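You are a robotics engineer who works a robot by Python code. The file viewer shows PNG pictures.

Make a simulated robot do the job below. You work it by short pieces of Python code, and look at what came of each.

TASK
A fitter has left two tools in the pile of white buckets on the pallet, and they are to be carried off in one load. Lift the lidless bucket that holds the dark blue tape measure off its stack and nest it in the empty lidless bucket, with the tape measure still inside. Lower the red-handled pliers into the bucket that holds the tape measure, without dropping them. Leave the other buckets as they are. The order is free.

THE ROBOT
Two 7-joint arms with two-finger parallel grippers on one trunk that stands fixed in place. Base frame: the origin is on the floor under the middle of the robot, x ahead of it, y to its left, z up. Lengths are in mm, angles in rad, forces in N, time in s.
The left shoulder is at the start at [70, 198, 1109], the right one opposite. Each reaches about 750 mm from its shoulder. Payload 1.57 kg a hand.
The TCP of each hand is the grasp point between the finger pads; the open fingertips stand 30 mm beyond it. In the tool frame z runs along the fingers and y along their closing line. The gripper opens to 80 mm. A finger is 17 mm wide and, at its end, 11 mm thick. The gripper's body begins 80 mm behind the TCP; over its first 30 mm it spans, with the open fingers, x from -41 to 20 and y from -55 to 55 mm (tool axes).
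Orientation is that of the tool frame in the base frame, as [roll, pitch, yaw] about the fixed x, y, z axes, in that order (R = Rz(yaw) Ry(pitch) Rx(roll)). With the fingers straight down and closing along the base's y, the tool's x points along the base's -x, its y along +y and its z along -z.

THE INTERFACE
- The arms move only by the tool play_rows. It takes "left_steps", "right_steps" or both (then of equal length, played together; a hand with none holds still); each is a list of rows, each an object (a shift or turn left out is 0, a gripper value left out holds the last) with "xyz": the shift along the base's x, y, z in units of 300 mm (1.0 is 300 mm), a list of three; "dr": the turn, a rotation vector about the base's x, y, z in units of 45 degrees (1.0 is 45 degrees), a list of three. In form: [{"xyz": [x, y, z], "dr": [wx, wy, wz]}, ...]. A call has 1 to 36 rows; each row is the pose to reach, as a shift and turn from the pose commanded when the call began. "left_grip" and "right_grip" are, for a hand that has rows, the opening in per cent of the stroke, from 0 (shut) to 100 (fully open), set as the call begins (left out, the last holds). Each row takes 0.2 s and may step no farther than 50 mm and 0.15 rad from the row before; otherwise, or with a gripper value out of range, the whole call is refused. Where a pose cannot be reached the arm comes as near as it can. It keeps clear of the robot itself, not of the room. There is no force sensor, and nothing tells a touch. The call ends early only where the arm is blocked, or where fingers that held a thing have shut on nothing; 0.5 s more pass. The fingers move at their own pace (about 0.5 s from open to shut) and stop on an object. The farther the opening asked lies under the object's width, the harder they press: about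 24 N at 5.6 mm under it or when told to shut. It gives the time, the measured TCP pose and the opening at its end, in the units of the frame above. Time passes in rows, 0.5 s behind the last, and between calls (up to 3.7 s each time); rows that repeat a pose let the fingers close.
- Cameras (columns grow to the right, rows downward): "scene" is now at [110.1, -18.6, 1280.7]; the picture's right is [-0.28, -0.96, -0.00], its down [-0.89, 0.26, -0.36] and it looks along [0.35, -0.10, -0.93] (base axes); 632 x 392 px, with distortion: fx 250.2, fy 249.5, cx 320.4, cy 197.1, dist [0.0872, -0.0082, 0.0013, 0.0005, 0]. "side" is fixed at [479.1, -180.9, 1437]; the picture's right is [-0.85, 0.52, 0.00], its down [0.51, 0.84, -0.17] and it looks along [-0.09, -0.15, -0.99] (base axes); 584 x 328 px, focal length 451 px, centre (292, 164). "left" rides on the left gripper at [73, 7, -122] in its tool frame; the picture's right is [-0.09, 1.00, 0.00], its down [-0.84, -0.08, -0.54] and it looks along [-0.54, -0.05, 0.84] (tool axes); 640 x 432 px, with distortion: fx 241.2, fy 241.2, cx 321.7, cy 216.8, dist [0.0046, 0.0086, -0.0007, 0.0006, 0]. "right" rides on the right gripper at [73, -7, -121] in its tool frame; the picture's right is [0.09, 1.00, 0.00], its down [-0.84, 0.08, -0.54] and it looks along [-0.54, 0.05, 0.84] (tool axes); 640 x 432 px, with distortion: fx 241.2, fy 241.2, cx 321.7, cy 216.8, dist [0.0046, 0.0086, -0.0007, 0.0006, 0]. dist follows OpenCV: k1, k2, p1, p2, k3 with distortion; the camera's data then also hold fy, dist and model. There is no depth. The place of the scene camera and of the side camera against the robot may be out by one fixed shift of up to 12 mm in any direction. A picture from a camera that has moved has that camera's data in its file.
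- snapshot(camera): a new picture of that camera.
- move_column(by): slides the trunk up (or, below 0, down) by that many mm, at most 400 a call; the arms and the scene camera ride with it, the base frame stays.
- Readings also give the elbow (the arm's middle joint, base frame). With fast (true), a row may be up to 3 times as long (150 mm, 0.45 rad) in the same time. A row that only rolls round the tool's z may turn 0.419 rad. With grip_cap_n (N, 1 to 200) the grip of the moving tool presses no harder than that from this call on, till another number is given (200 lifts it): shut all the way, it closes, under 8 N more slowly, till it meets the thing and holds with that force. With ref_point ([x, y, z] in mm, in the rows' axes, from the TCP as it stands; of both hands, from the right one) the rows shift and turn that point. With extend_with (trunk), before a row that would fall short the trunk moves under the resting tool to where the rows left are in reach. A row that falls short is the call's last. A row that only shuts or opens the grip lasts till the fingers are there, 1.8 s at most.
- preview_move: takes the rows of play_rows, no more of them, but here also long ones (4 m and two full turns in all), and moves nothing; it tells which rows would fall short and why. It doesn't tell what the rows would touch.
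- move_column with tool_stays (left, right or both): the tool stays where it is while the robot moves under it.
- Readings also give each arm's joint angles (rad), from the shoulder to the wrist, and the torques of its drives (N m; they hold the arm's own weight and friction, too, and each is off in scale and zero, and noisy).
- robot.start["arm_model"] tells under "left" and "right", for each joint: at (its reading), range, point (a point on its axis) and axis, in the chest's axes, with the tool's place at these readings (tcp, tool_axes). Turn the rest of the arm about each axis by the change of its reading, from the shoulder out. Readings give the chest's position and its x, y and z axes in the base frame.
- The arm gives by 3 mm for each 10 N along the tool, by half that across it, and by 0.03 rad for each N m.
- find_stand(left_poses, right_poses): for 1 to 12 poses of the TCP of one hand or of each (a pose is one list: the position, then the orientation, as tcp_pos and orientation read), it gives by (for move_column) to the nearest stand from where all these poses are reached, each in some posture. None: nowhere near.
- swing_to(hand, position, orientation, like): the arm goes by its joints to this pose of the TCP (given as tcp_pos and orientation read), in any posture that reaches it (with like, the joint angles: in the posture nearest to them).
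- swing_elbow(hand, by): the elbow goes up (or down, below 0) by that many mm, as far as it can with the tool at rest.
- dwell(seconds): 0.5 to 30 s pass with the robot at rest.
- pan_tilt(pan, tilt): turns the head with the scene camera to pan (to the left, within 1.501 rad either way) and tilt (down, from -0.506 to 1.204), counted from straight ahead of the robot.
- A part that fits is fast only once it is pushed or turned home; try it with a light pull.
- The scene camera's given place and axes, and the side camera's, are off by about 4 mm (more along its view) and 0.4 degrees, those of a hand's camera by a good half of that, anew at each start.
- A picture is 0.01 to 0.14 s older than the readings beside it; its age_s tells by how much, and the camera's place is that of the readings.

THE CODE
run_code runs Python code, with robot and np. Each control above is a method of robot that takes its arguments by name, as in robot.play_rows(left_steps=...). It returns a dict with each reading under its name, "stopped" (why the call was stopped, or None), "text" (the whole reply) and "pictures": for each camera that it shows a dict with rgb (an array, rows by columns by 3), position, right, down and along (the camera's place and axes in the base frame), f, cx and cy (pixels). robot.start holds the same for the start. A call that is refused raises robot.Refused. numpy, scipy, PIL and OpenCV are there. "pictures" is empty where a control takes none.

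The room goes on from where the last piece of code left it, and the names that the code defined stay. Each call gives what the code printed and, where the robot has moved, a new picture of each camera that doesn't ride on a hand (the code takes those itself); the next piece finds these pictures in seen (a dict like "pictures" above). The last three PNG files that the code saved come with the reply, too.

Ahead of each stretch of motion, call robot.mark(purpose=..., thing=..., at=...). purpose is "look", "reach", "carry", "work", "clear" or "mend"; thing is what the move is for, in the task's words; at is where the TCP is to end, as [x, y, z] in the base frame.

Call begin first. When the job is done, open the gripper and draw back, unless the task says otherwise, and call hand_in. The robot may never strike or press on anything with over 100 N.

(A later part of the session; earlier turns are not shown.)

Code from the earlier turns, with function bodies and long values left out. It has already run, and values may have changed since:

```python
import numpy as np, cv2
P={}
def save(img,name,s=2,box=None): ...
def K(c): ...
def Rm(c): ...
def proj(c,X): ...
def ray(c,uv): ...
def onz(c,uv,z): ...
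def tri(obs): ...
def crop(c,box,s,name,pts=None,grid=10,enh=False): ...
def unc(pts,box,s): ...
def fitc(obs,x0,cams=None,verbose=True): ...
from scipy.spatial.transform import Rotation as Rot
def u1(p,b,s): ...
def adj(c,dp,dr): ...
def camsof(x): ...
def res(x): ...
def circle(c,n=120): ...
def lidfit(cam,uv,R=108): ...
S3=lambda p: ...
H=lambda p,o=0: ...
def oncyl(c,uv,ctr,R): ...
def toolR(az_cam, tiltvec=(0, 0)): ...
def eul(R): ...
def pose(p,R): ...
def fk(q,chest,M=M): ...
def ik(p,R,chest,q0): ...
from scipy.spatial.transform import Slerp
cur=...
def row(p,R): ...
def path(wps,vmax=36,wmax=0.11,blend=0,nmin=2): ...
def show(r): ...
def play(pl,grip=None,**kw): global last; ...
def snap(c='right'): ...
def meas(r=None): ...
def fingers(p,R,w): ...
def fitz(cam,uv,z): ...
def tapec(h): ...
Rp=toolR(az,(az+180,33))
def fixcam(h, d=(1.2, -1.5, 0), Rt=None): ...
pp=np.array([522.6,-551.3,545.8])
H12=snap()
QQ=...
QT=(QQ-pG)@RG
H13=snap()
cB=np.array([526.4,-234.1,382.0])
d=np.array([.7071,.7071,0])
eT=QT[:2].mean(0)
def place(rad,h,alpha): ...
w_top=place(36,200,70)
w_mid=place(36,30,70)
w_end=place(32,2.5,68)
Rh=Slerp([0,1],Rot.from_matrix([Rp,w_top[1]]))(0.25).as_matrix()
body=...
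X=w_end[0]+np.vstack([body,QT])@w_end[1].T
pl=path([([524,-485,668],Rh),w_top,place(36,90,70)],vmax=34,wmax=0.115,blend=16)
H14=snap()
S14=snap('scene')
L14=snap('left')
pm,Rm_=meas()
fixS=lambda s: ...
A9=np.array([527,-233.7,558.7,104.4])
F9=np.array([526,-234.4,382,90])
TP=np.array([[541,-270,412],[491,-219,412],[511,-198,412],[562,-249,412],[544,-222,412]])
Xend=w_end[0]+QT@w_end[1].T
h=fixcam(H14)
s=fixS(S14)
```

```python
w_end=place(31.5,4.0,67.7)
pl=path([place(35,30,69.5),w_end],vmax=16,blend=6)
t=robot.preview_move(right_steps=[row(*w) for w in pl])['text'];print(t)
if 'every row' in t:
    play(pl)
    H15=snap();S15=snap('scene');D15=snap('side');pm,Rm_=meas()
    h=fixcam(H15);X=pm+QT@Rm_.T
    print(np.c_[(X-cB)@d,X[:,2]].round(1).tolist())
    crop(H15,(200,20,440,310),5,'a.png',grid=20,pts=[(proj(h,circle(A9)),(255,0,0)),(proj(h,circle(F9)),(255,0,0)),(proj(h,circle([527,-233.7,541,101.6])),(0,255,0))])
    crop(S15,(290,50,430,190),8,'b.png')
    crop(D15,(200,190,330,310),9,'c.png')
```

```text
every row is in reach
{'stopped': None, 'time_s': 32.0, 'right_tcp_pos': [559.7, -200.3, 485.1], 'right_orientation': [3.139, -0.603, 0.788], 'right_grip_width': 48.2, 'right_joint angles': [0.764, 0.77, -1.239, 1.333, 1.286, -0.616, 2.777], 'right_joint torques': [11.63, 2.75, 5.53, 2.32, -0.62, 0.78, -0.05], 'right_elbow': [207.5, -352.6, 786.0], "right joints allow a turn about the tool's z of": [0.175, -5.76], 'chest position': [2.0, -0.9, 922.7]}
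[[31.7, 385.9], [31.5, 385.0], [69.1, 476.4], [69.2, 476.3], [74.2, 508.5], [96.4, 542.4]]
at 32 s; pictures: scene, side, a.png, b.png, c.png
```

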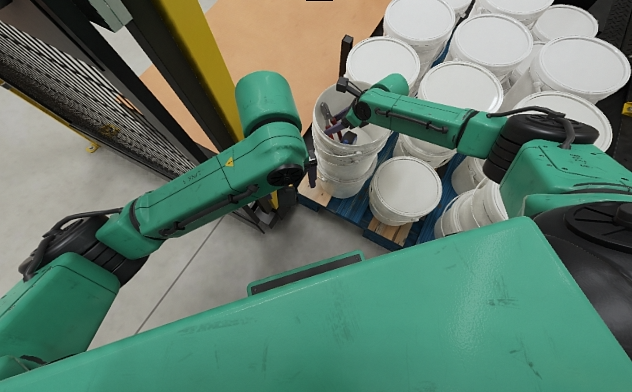

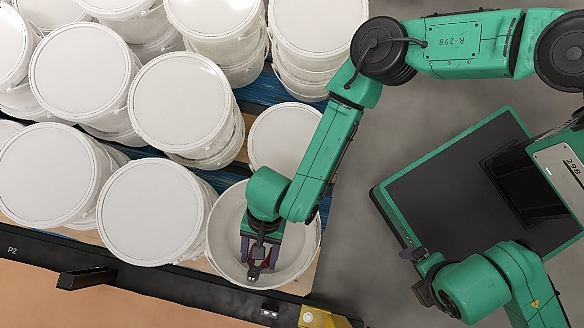

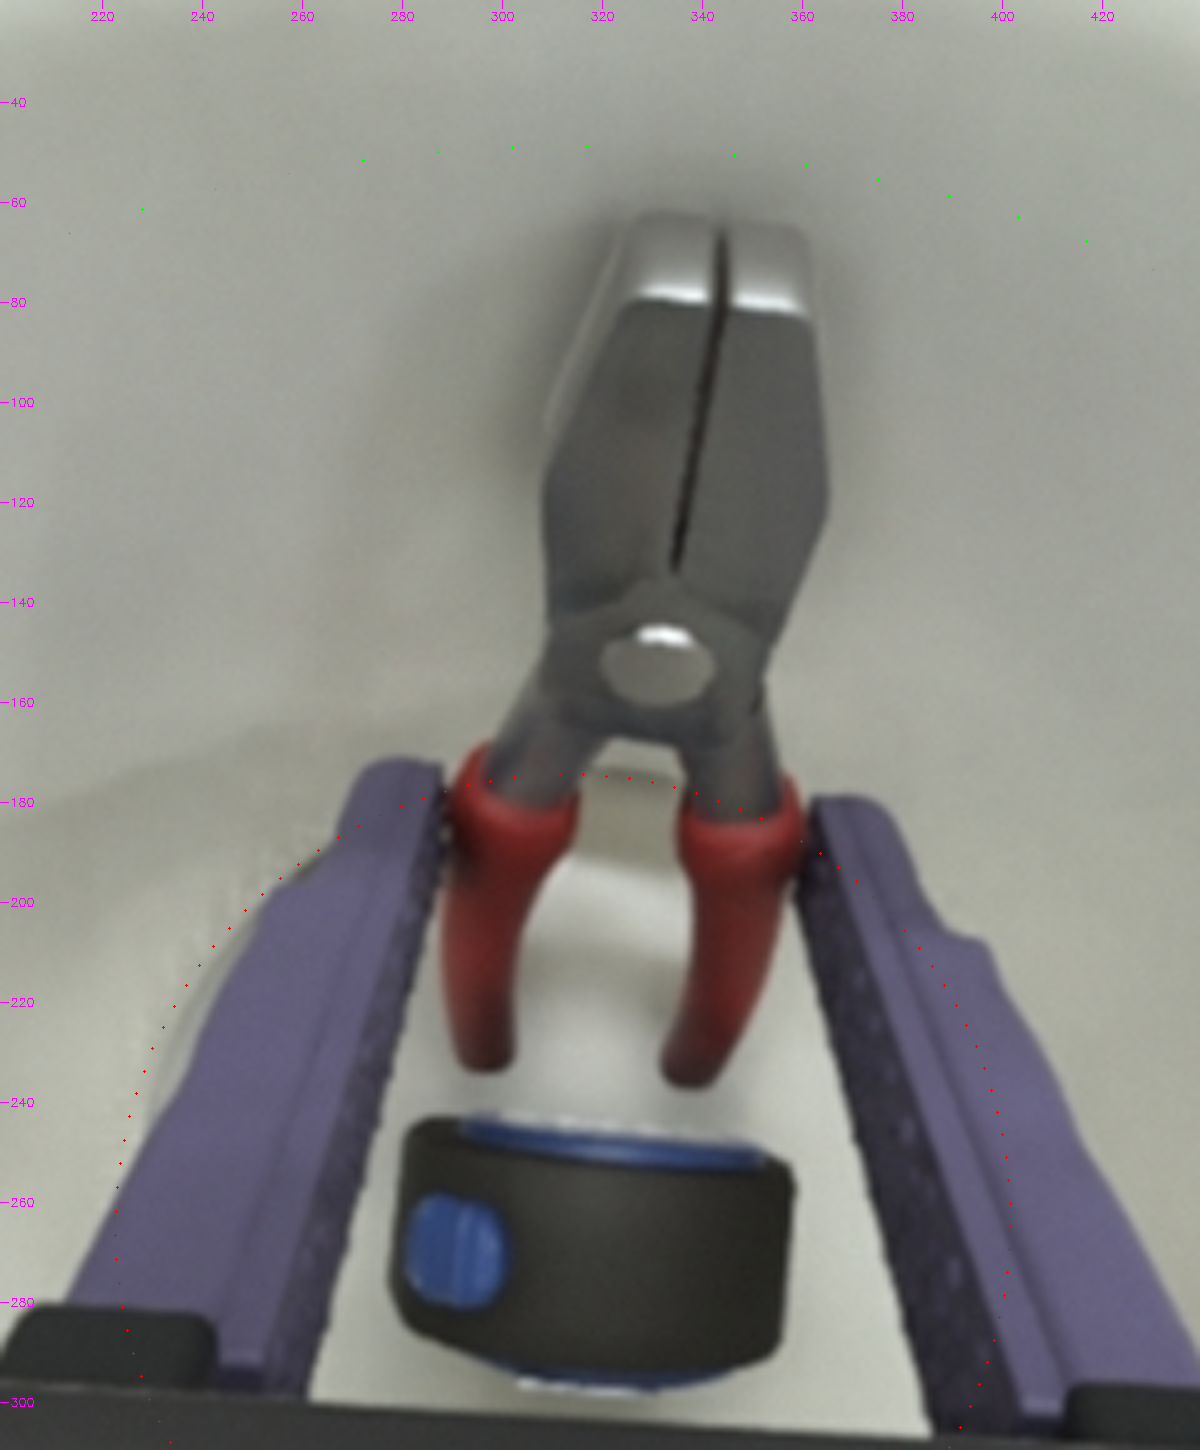

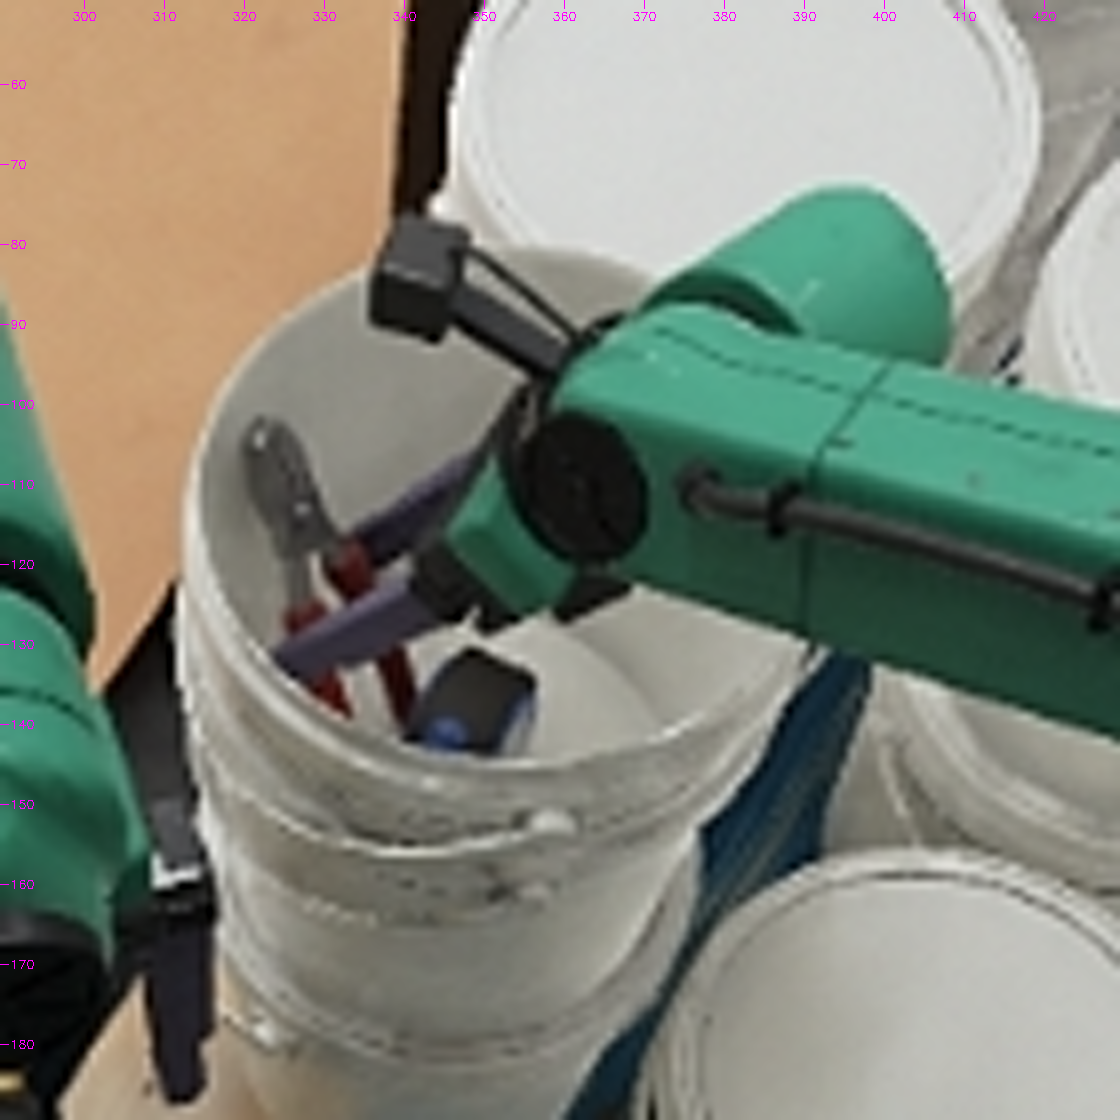

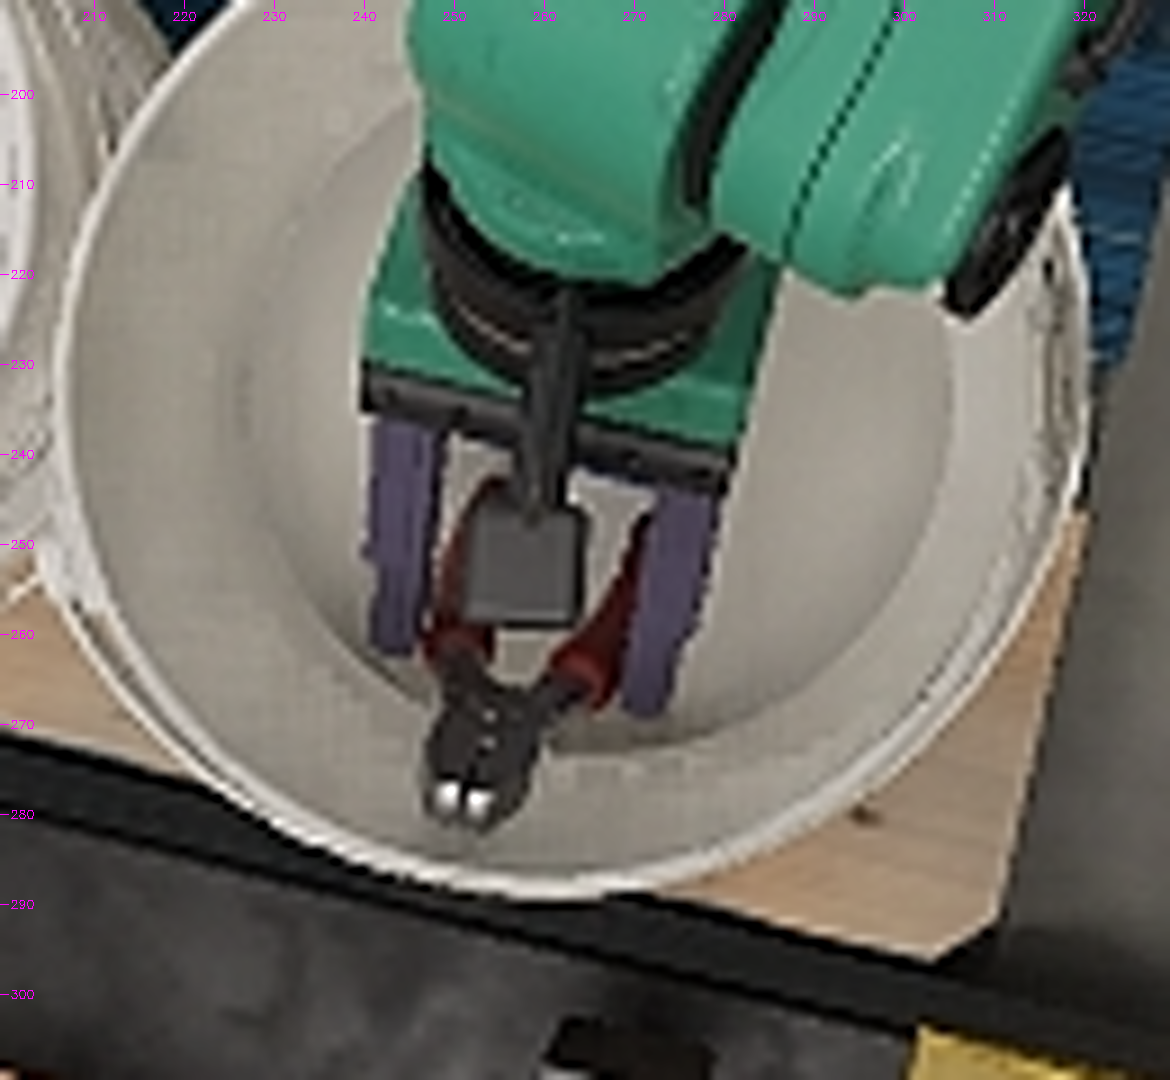

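```python
w2=place(31.5,0.0,66.7)
play(path([w2],vmax=16)[1:])
H16=snap();pm,Rm_=meas();X=pm+QT@Rm_.T
print(w2[0],np.c_[(X-cB)@d,X[:,2]].round(1).tolist())
save(np.hstack([crop(h,(240,30,410,310),4,None) for h in (H15,H16)]),'a.png',1)
```

```text
{'stopped': None, 'time_s': 32.6, 'right_tcp_pos': [561.2, -200.1, 484.4], 'right_orientation': [-3.14, -0.591, 0.787], 'right_grip_width': 48.2, 'right_joint angles': [0.773, 0.754, -1.241, 1.314, 1.288, -0.63, 2.775], 'right_joint torques': [9.25, 2.6, 3.78, 2.25, -0.5, 0.14, -0.03], 'right_elbow': [213.9, -348.7, 784.8], "right joints allow a turn about the tool's z of": [0.175, -5.76], 'chest position': [1.3, 0.1, 922.9]}
[ 560.23354632 -198.88503165  481.40309893] [[31.7, 385.4], [31.5, 384.5], [70.2, 475.5], [70.3, 475.3], [75.7, 507.5], [98.3, 541.1]]
at 33 s; pictures: scene, side, a.png
```

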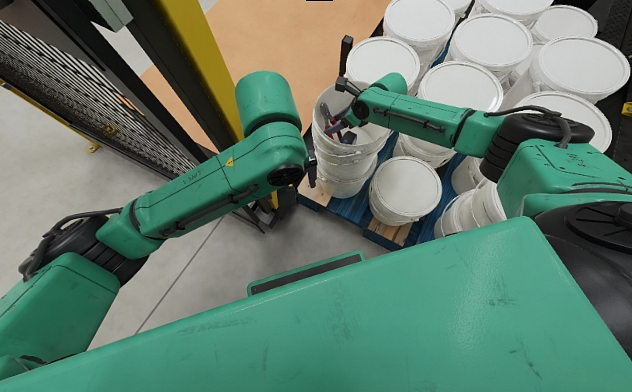

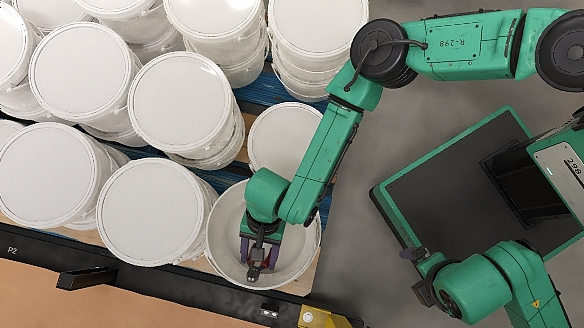

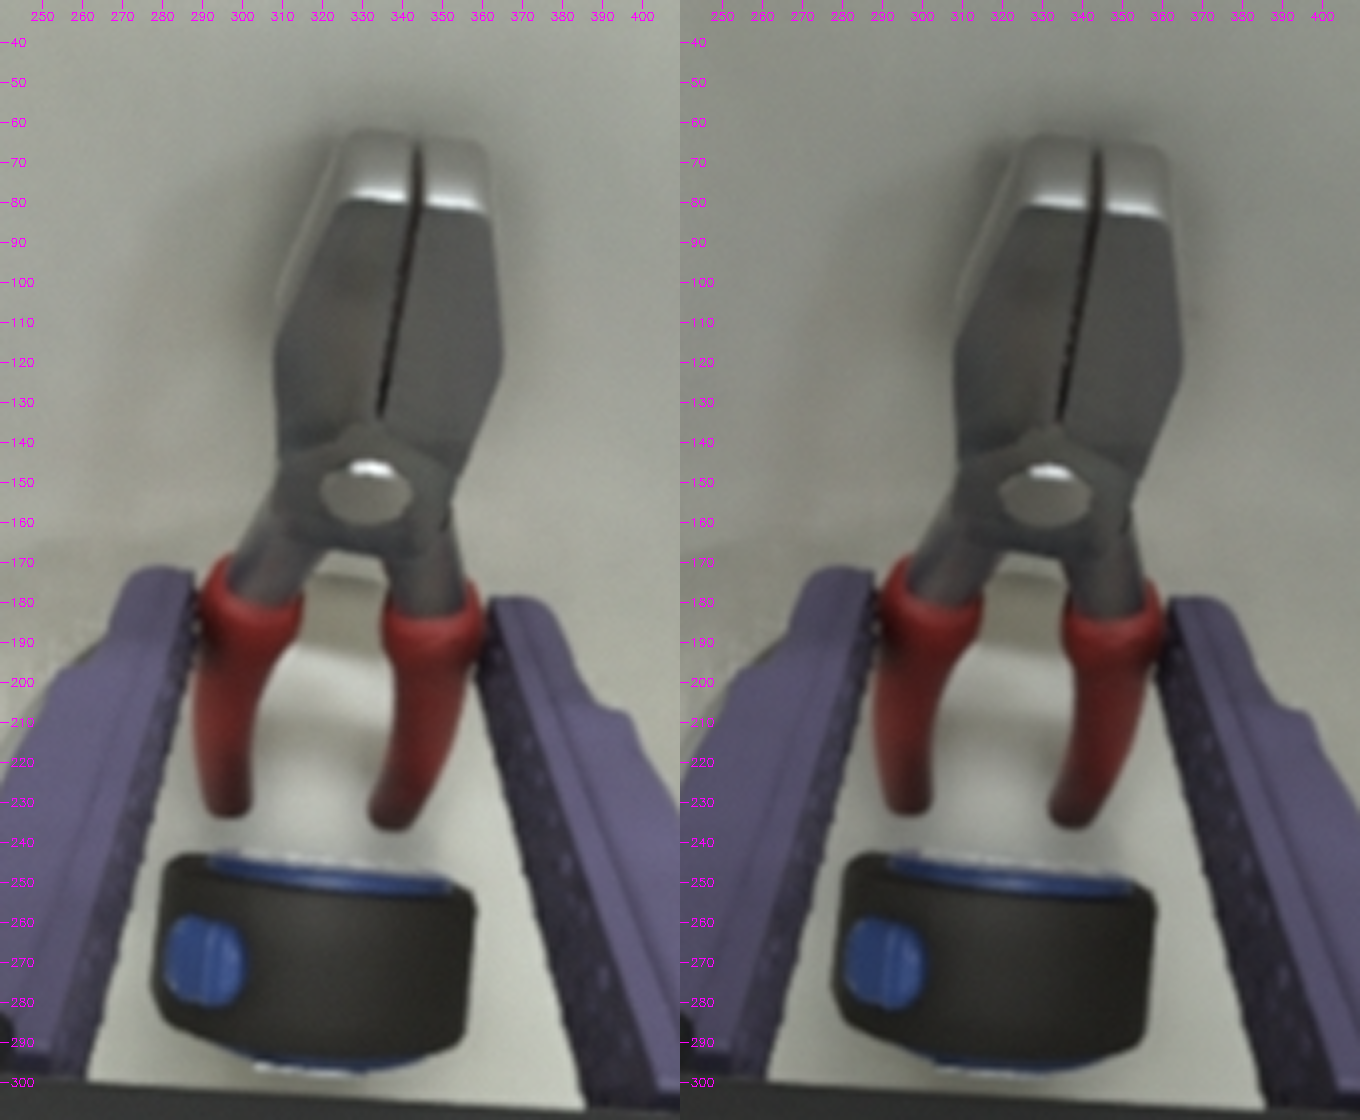

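```python
robot.mark(purpose='clear',thing='red-handled pliers',at=[470,-300,680])
play([(cur['p'],cur['R'])],grip=84)
H17=snap()
save(np.hstack([crop(h,(230,30,420,310),4,None) for h in (H16,H17)]),'a.png',1)
```

```text
{'stopped': None, 'time_s': 33.3, 'right_tcp_pos': [560.9, -200.6, 479.8], 'right_orientation': [3.141, -0.584, 0.787], 'right_grip_width': 67.1, 'right_joint angles': [0.773, 0.745, -1.246, 1.306, 1.279, -0.632, 2.782], 'right_joint torques': [10.75, 3.5, 4.82, 2.18, -0.68, 0.48, 0.04], 'right_elbow': [218.7, -349.5, 784.5], "right joints allow a turn about the tool's z of": [0.175, -5.76], 'chest position': [1.8, -1.0, 922.7]}
at 33 s; pictures: scene, side, a.png
```

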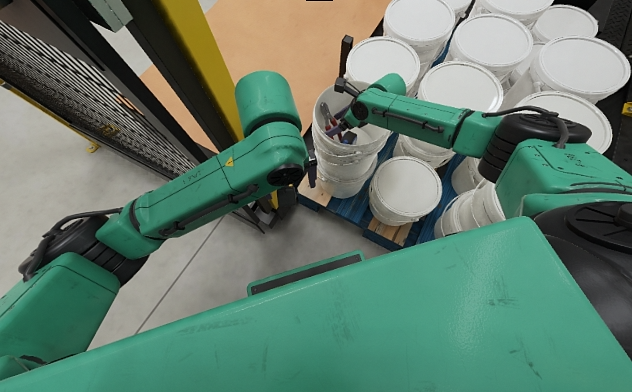

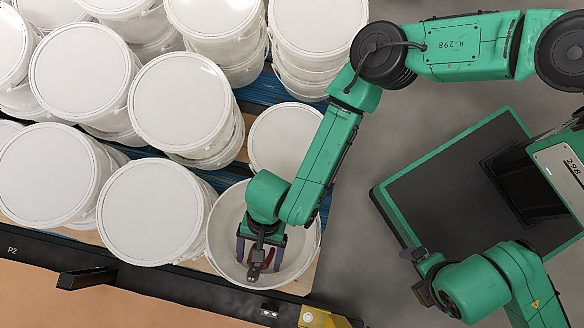

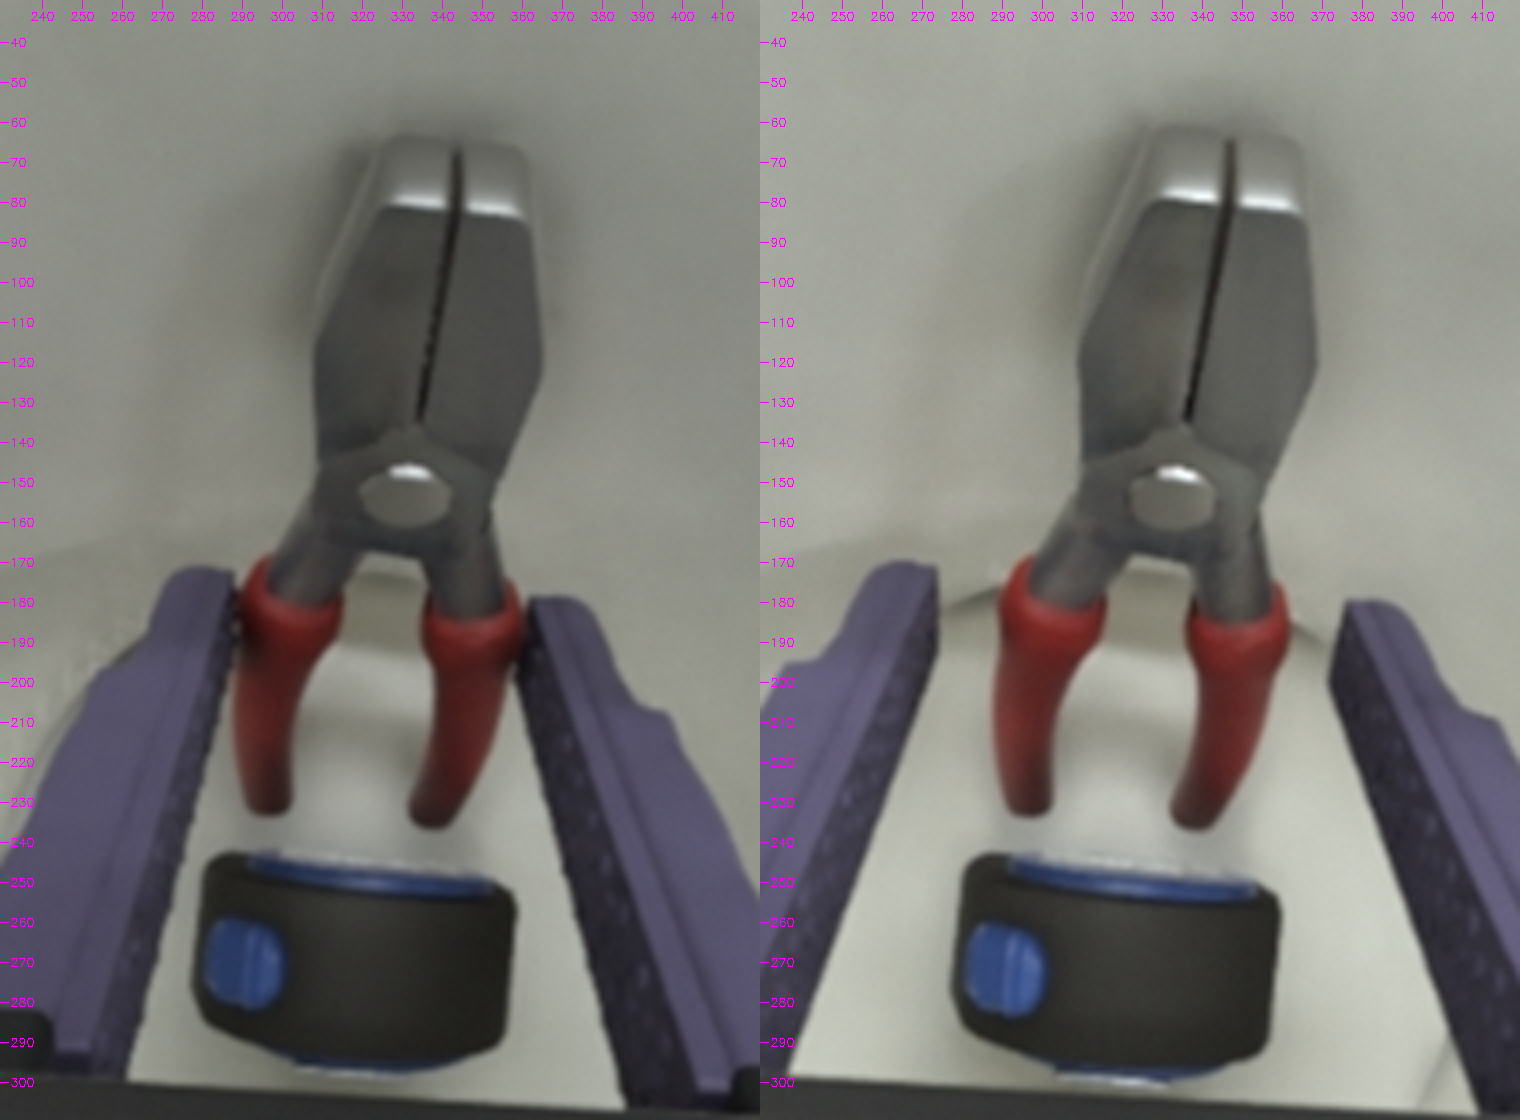

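```python
Rr=toolR(70,(45,22))
pl=path([(cur['p']-cur['R'][:,2]*55,cur['R']),([503,-258,615],cur['R']),([470,-300,680],Rr)],vmax=32,blend=10)
t=robot.preview_move(right_steps=[row(*w) for w in pl])['text'];print(t)
if 'every row' not in t:
    pl=path([(cur['p']-cur['R'][:,2]*55,cur['R']),([503,-258,615],toolR(60,(45,28))),([470,-300,680],toolR(80,(45,22)))],vmax=32,blend=10)
    t=robot.preview_move(right_steps=[row(*w) for w in pl])['text'];print(t)
if 'every row' in t:
    play(pl)
    H18=snap();D18=snap('side');S18=snap('scene');L18=snap('left')
    save(H18['rgb'],'a.png',2)
    save(np.vstack([D18['rgb'],np.clip(np.abs(D18['rgb'].astype(int)-P['side']['rgb'])*3,0,255).astype(np.uint8)]),'b.png',2)
    crop(S18,(290,50,450,230),7,'c.png')
```

```text
every row is in reach
{'stopped': None, 'time_s': 36.0, 'right_tcp_pos': [469.7, -301.5, 679.8], 'right_orientation': [2.975, -0.346, 1.251], 'right_grip_width': 67.1, 'right_joint angles': [0.951, 1.415, -1.052, 2.019, 1.529, -1.148, 2.482], 'right_joint torques': [8.32, 4.01, 6.31, 0.36, -0.61, 0.22, -0.03], 'right_elbow': [125.2, -440.8, 896.5], "right joints allow a turn about the tool's z of": [0.524, -5.411], 'chest position': [1.5, -1.3, 922.4]}
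at 36 s; pictures: scene, side, a.png, b.png, c.png
```

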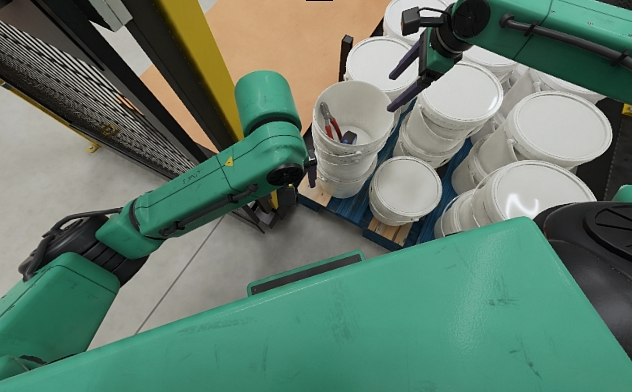

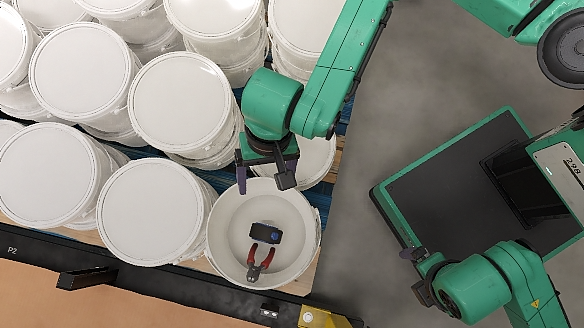

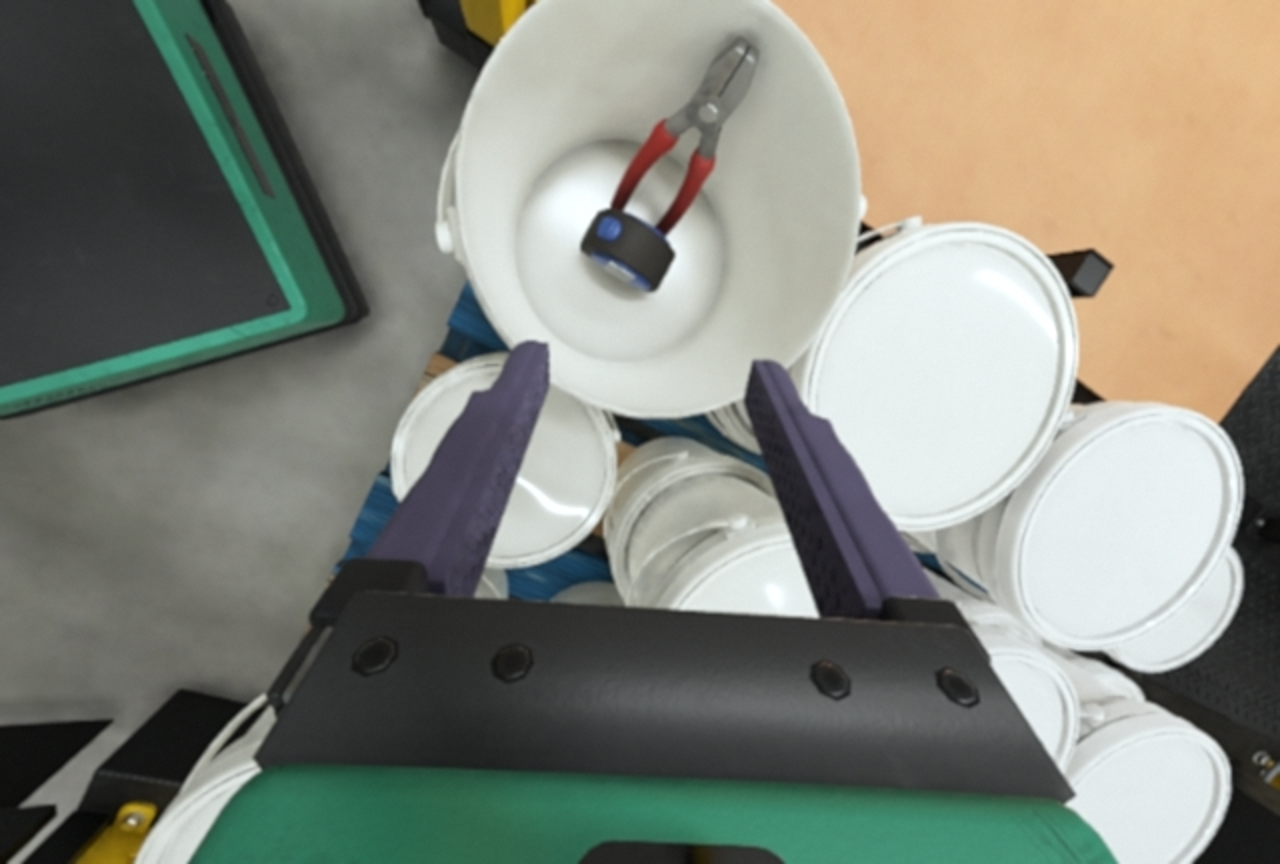

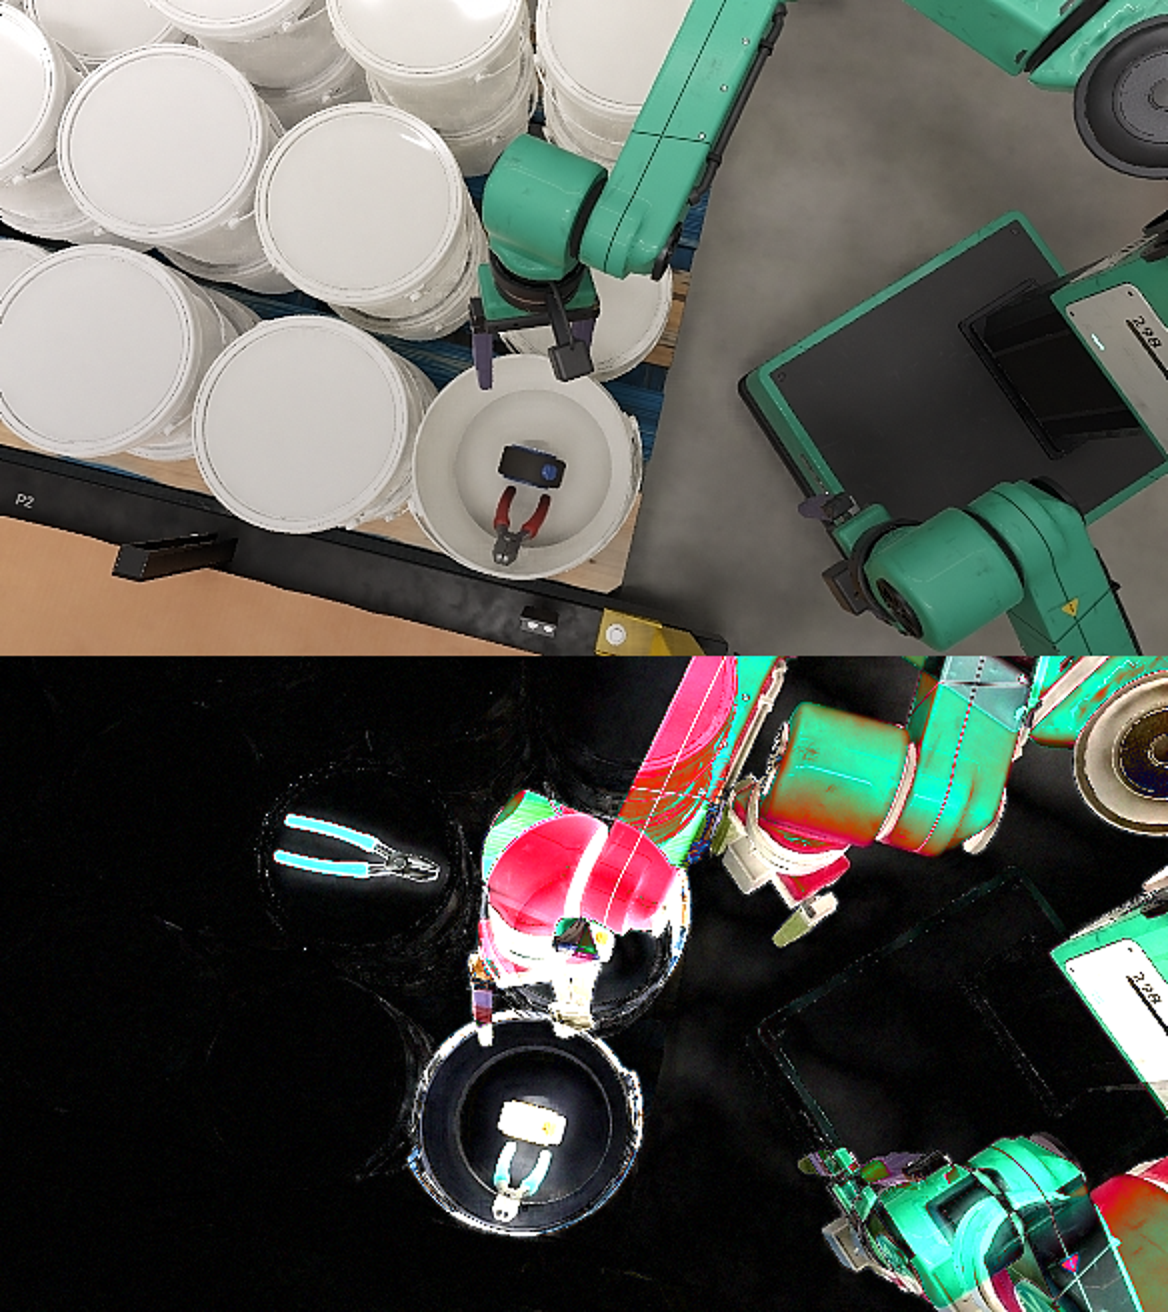

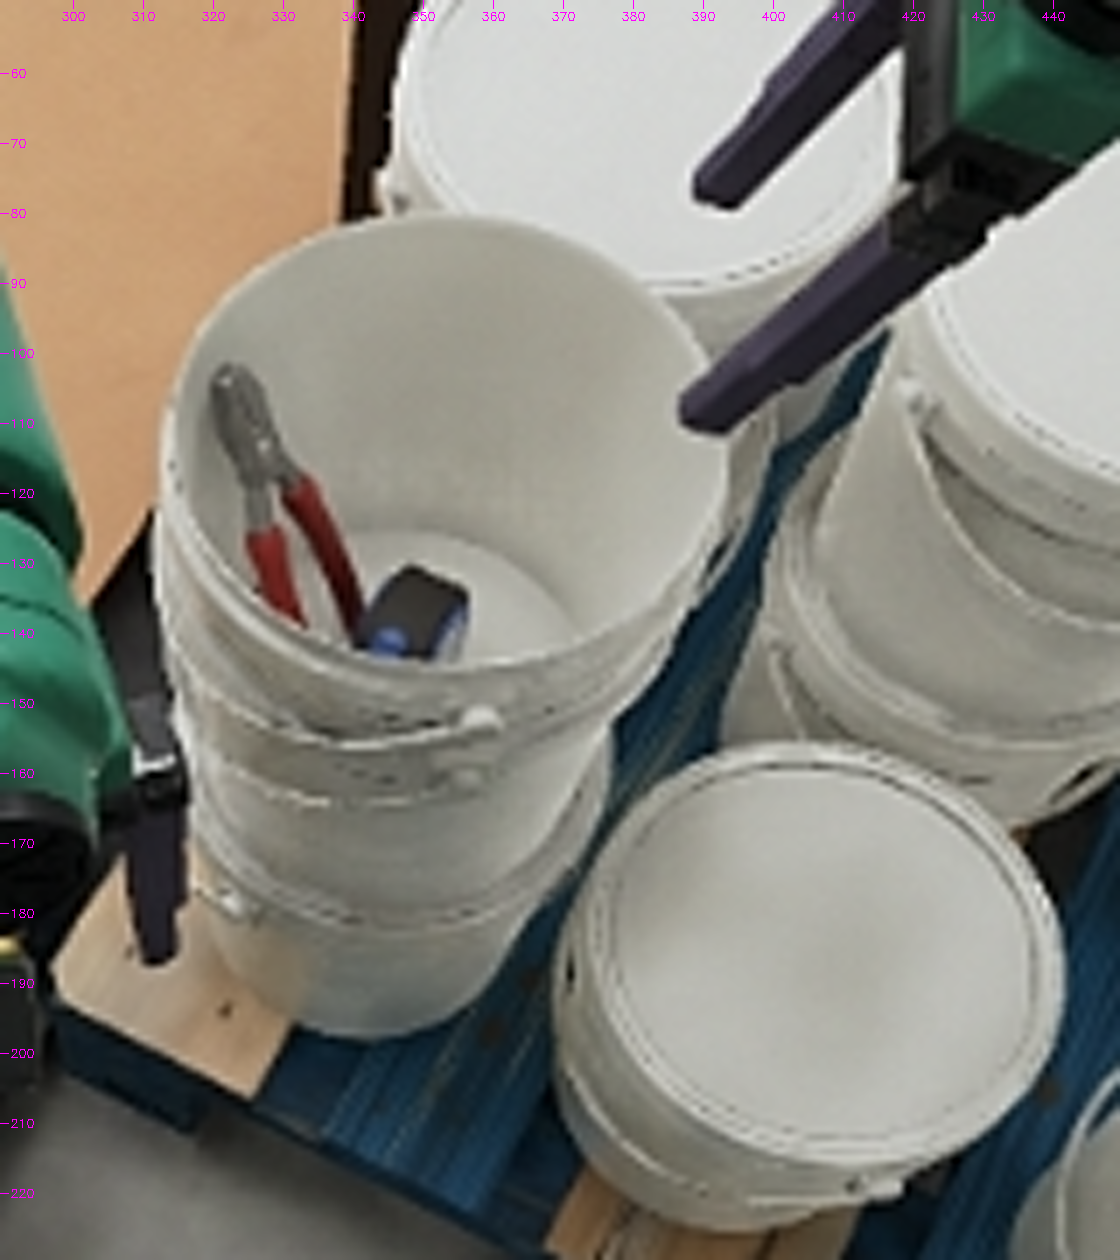

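Request:
hand_in()

```text
Handed in.
```

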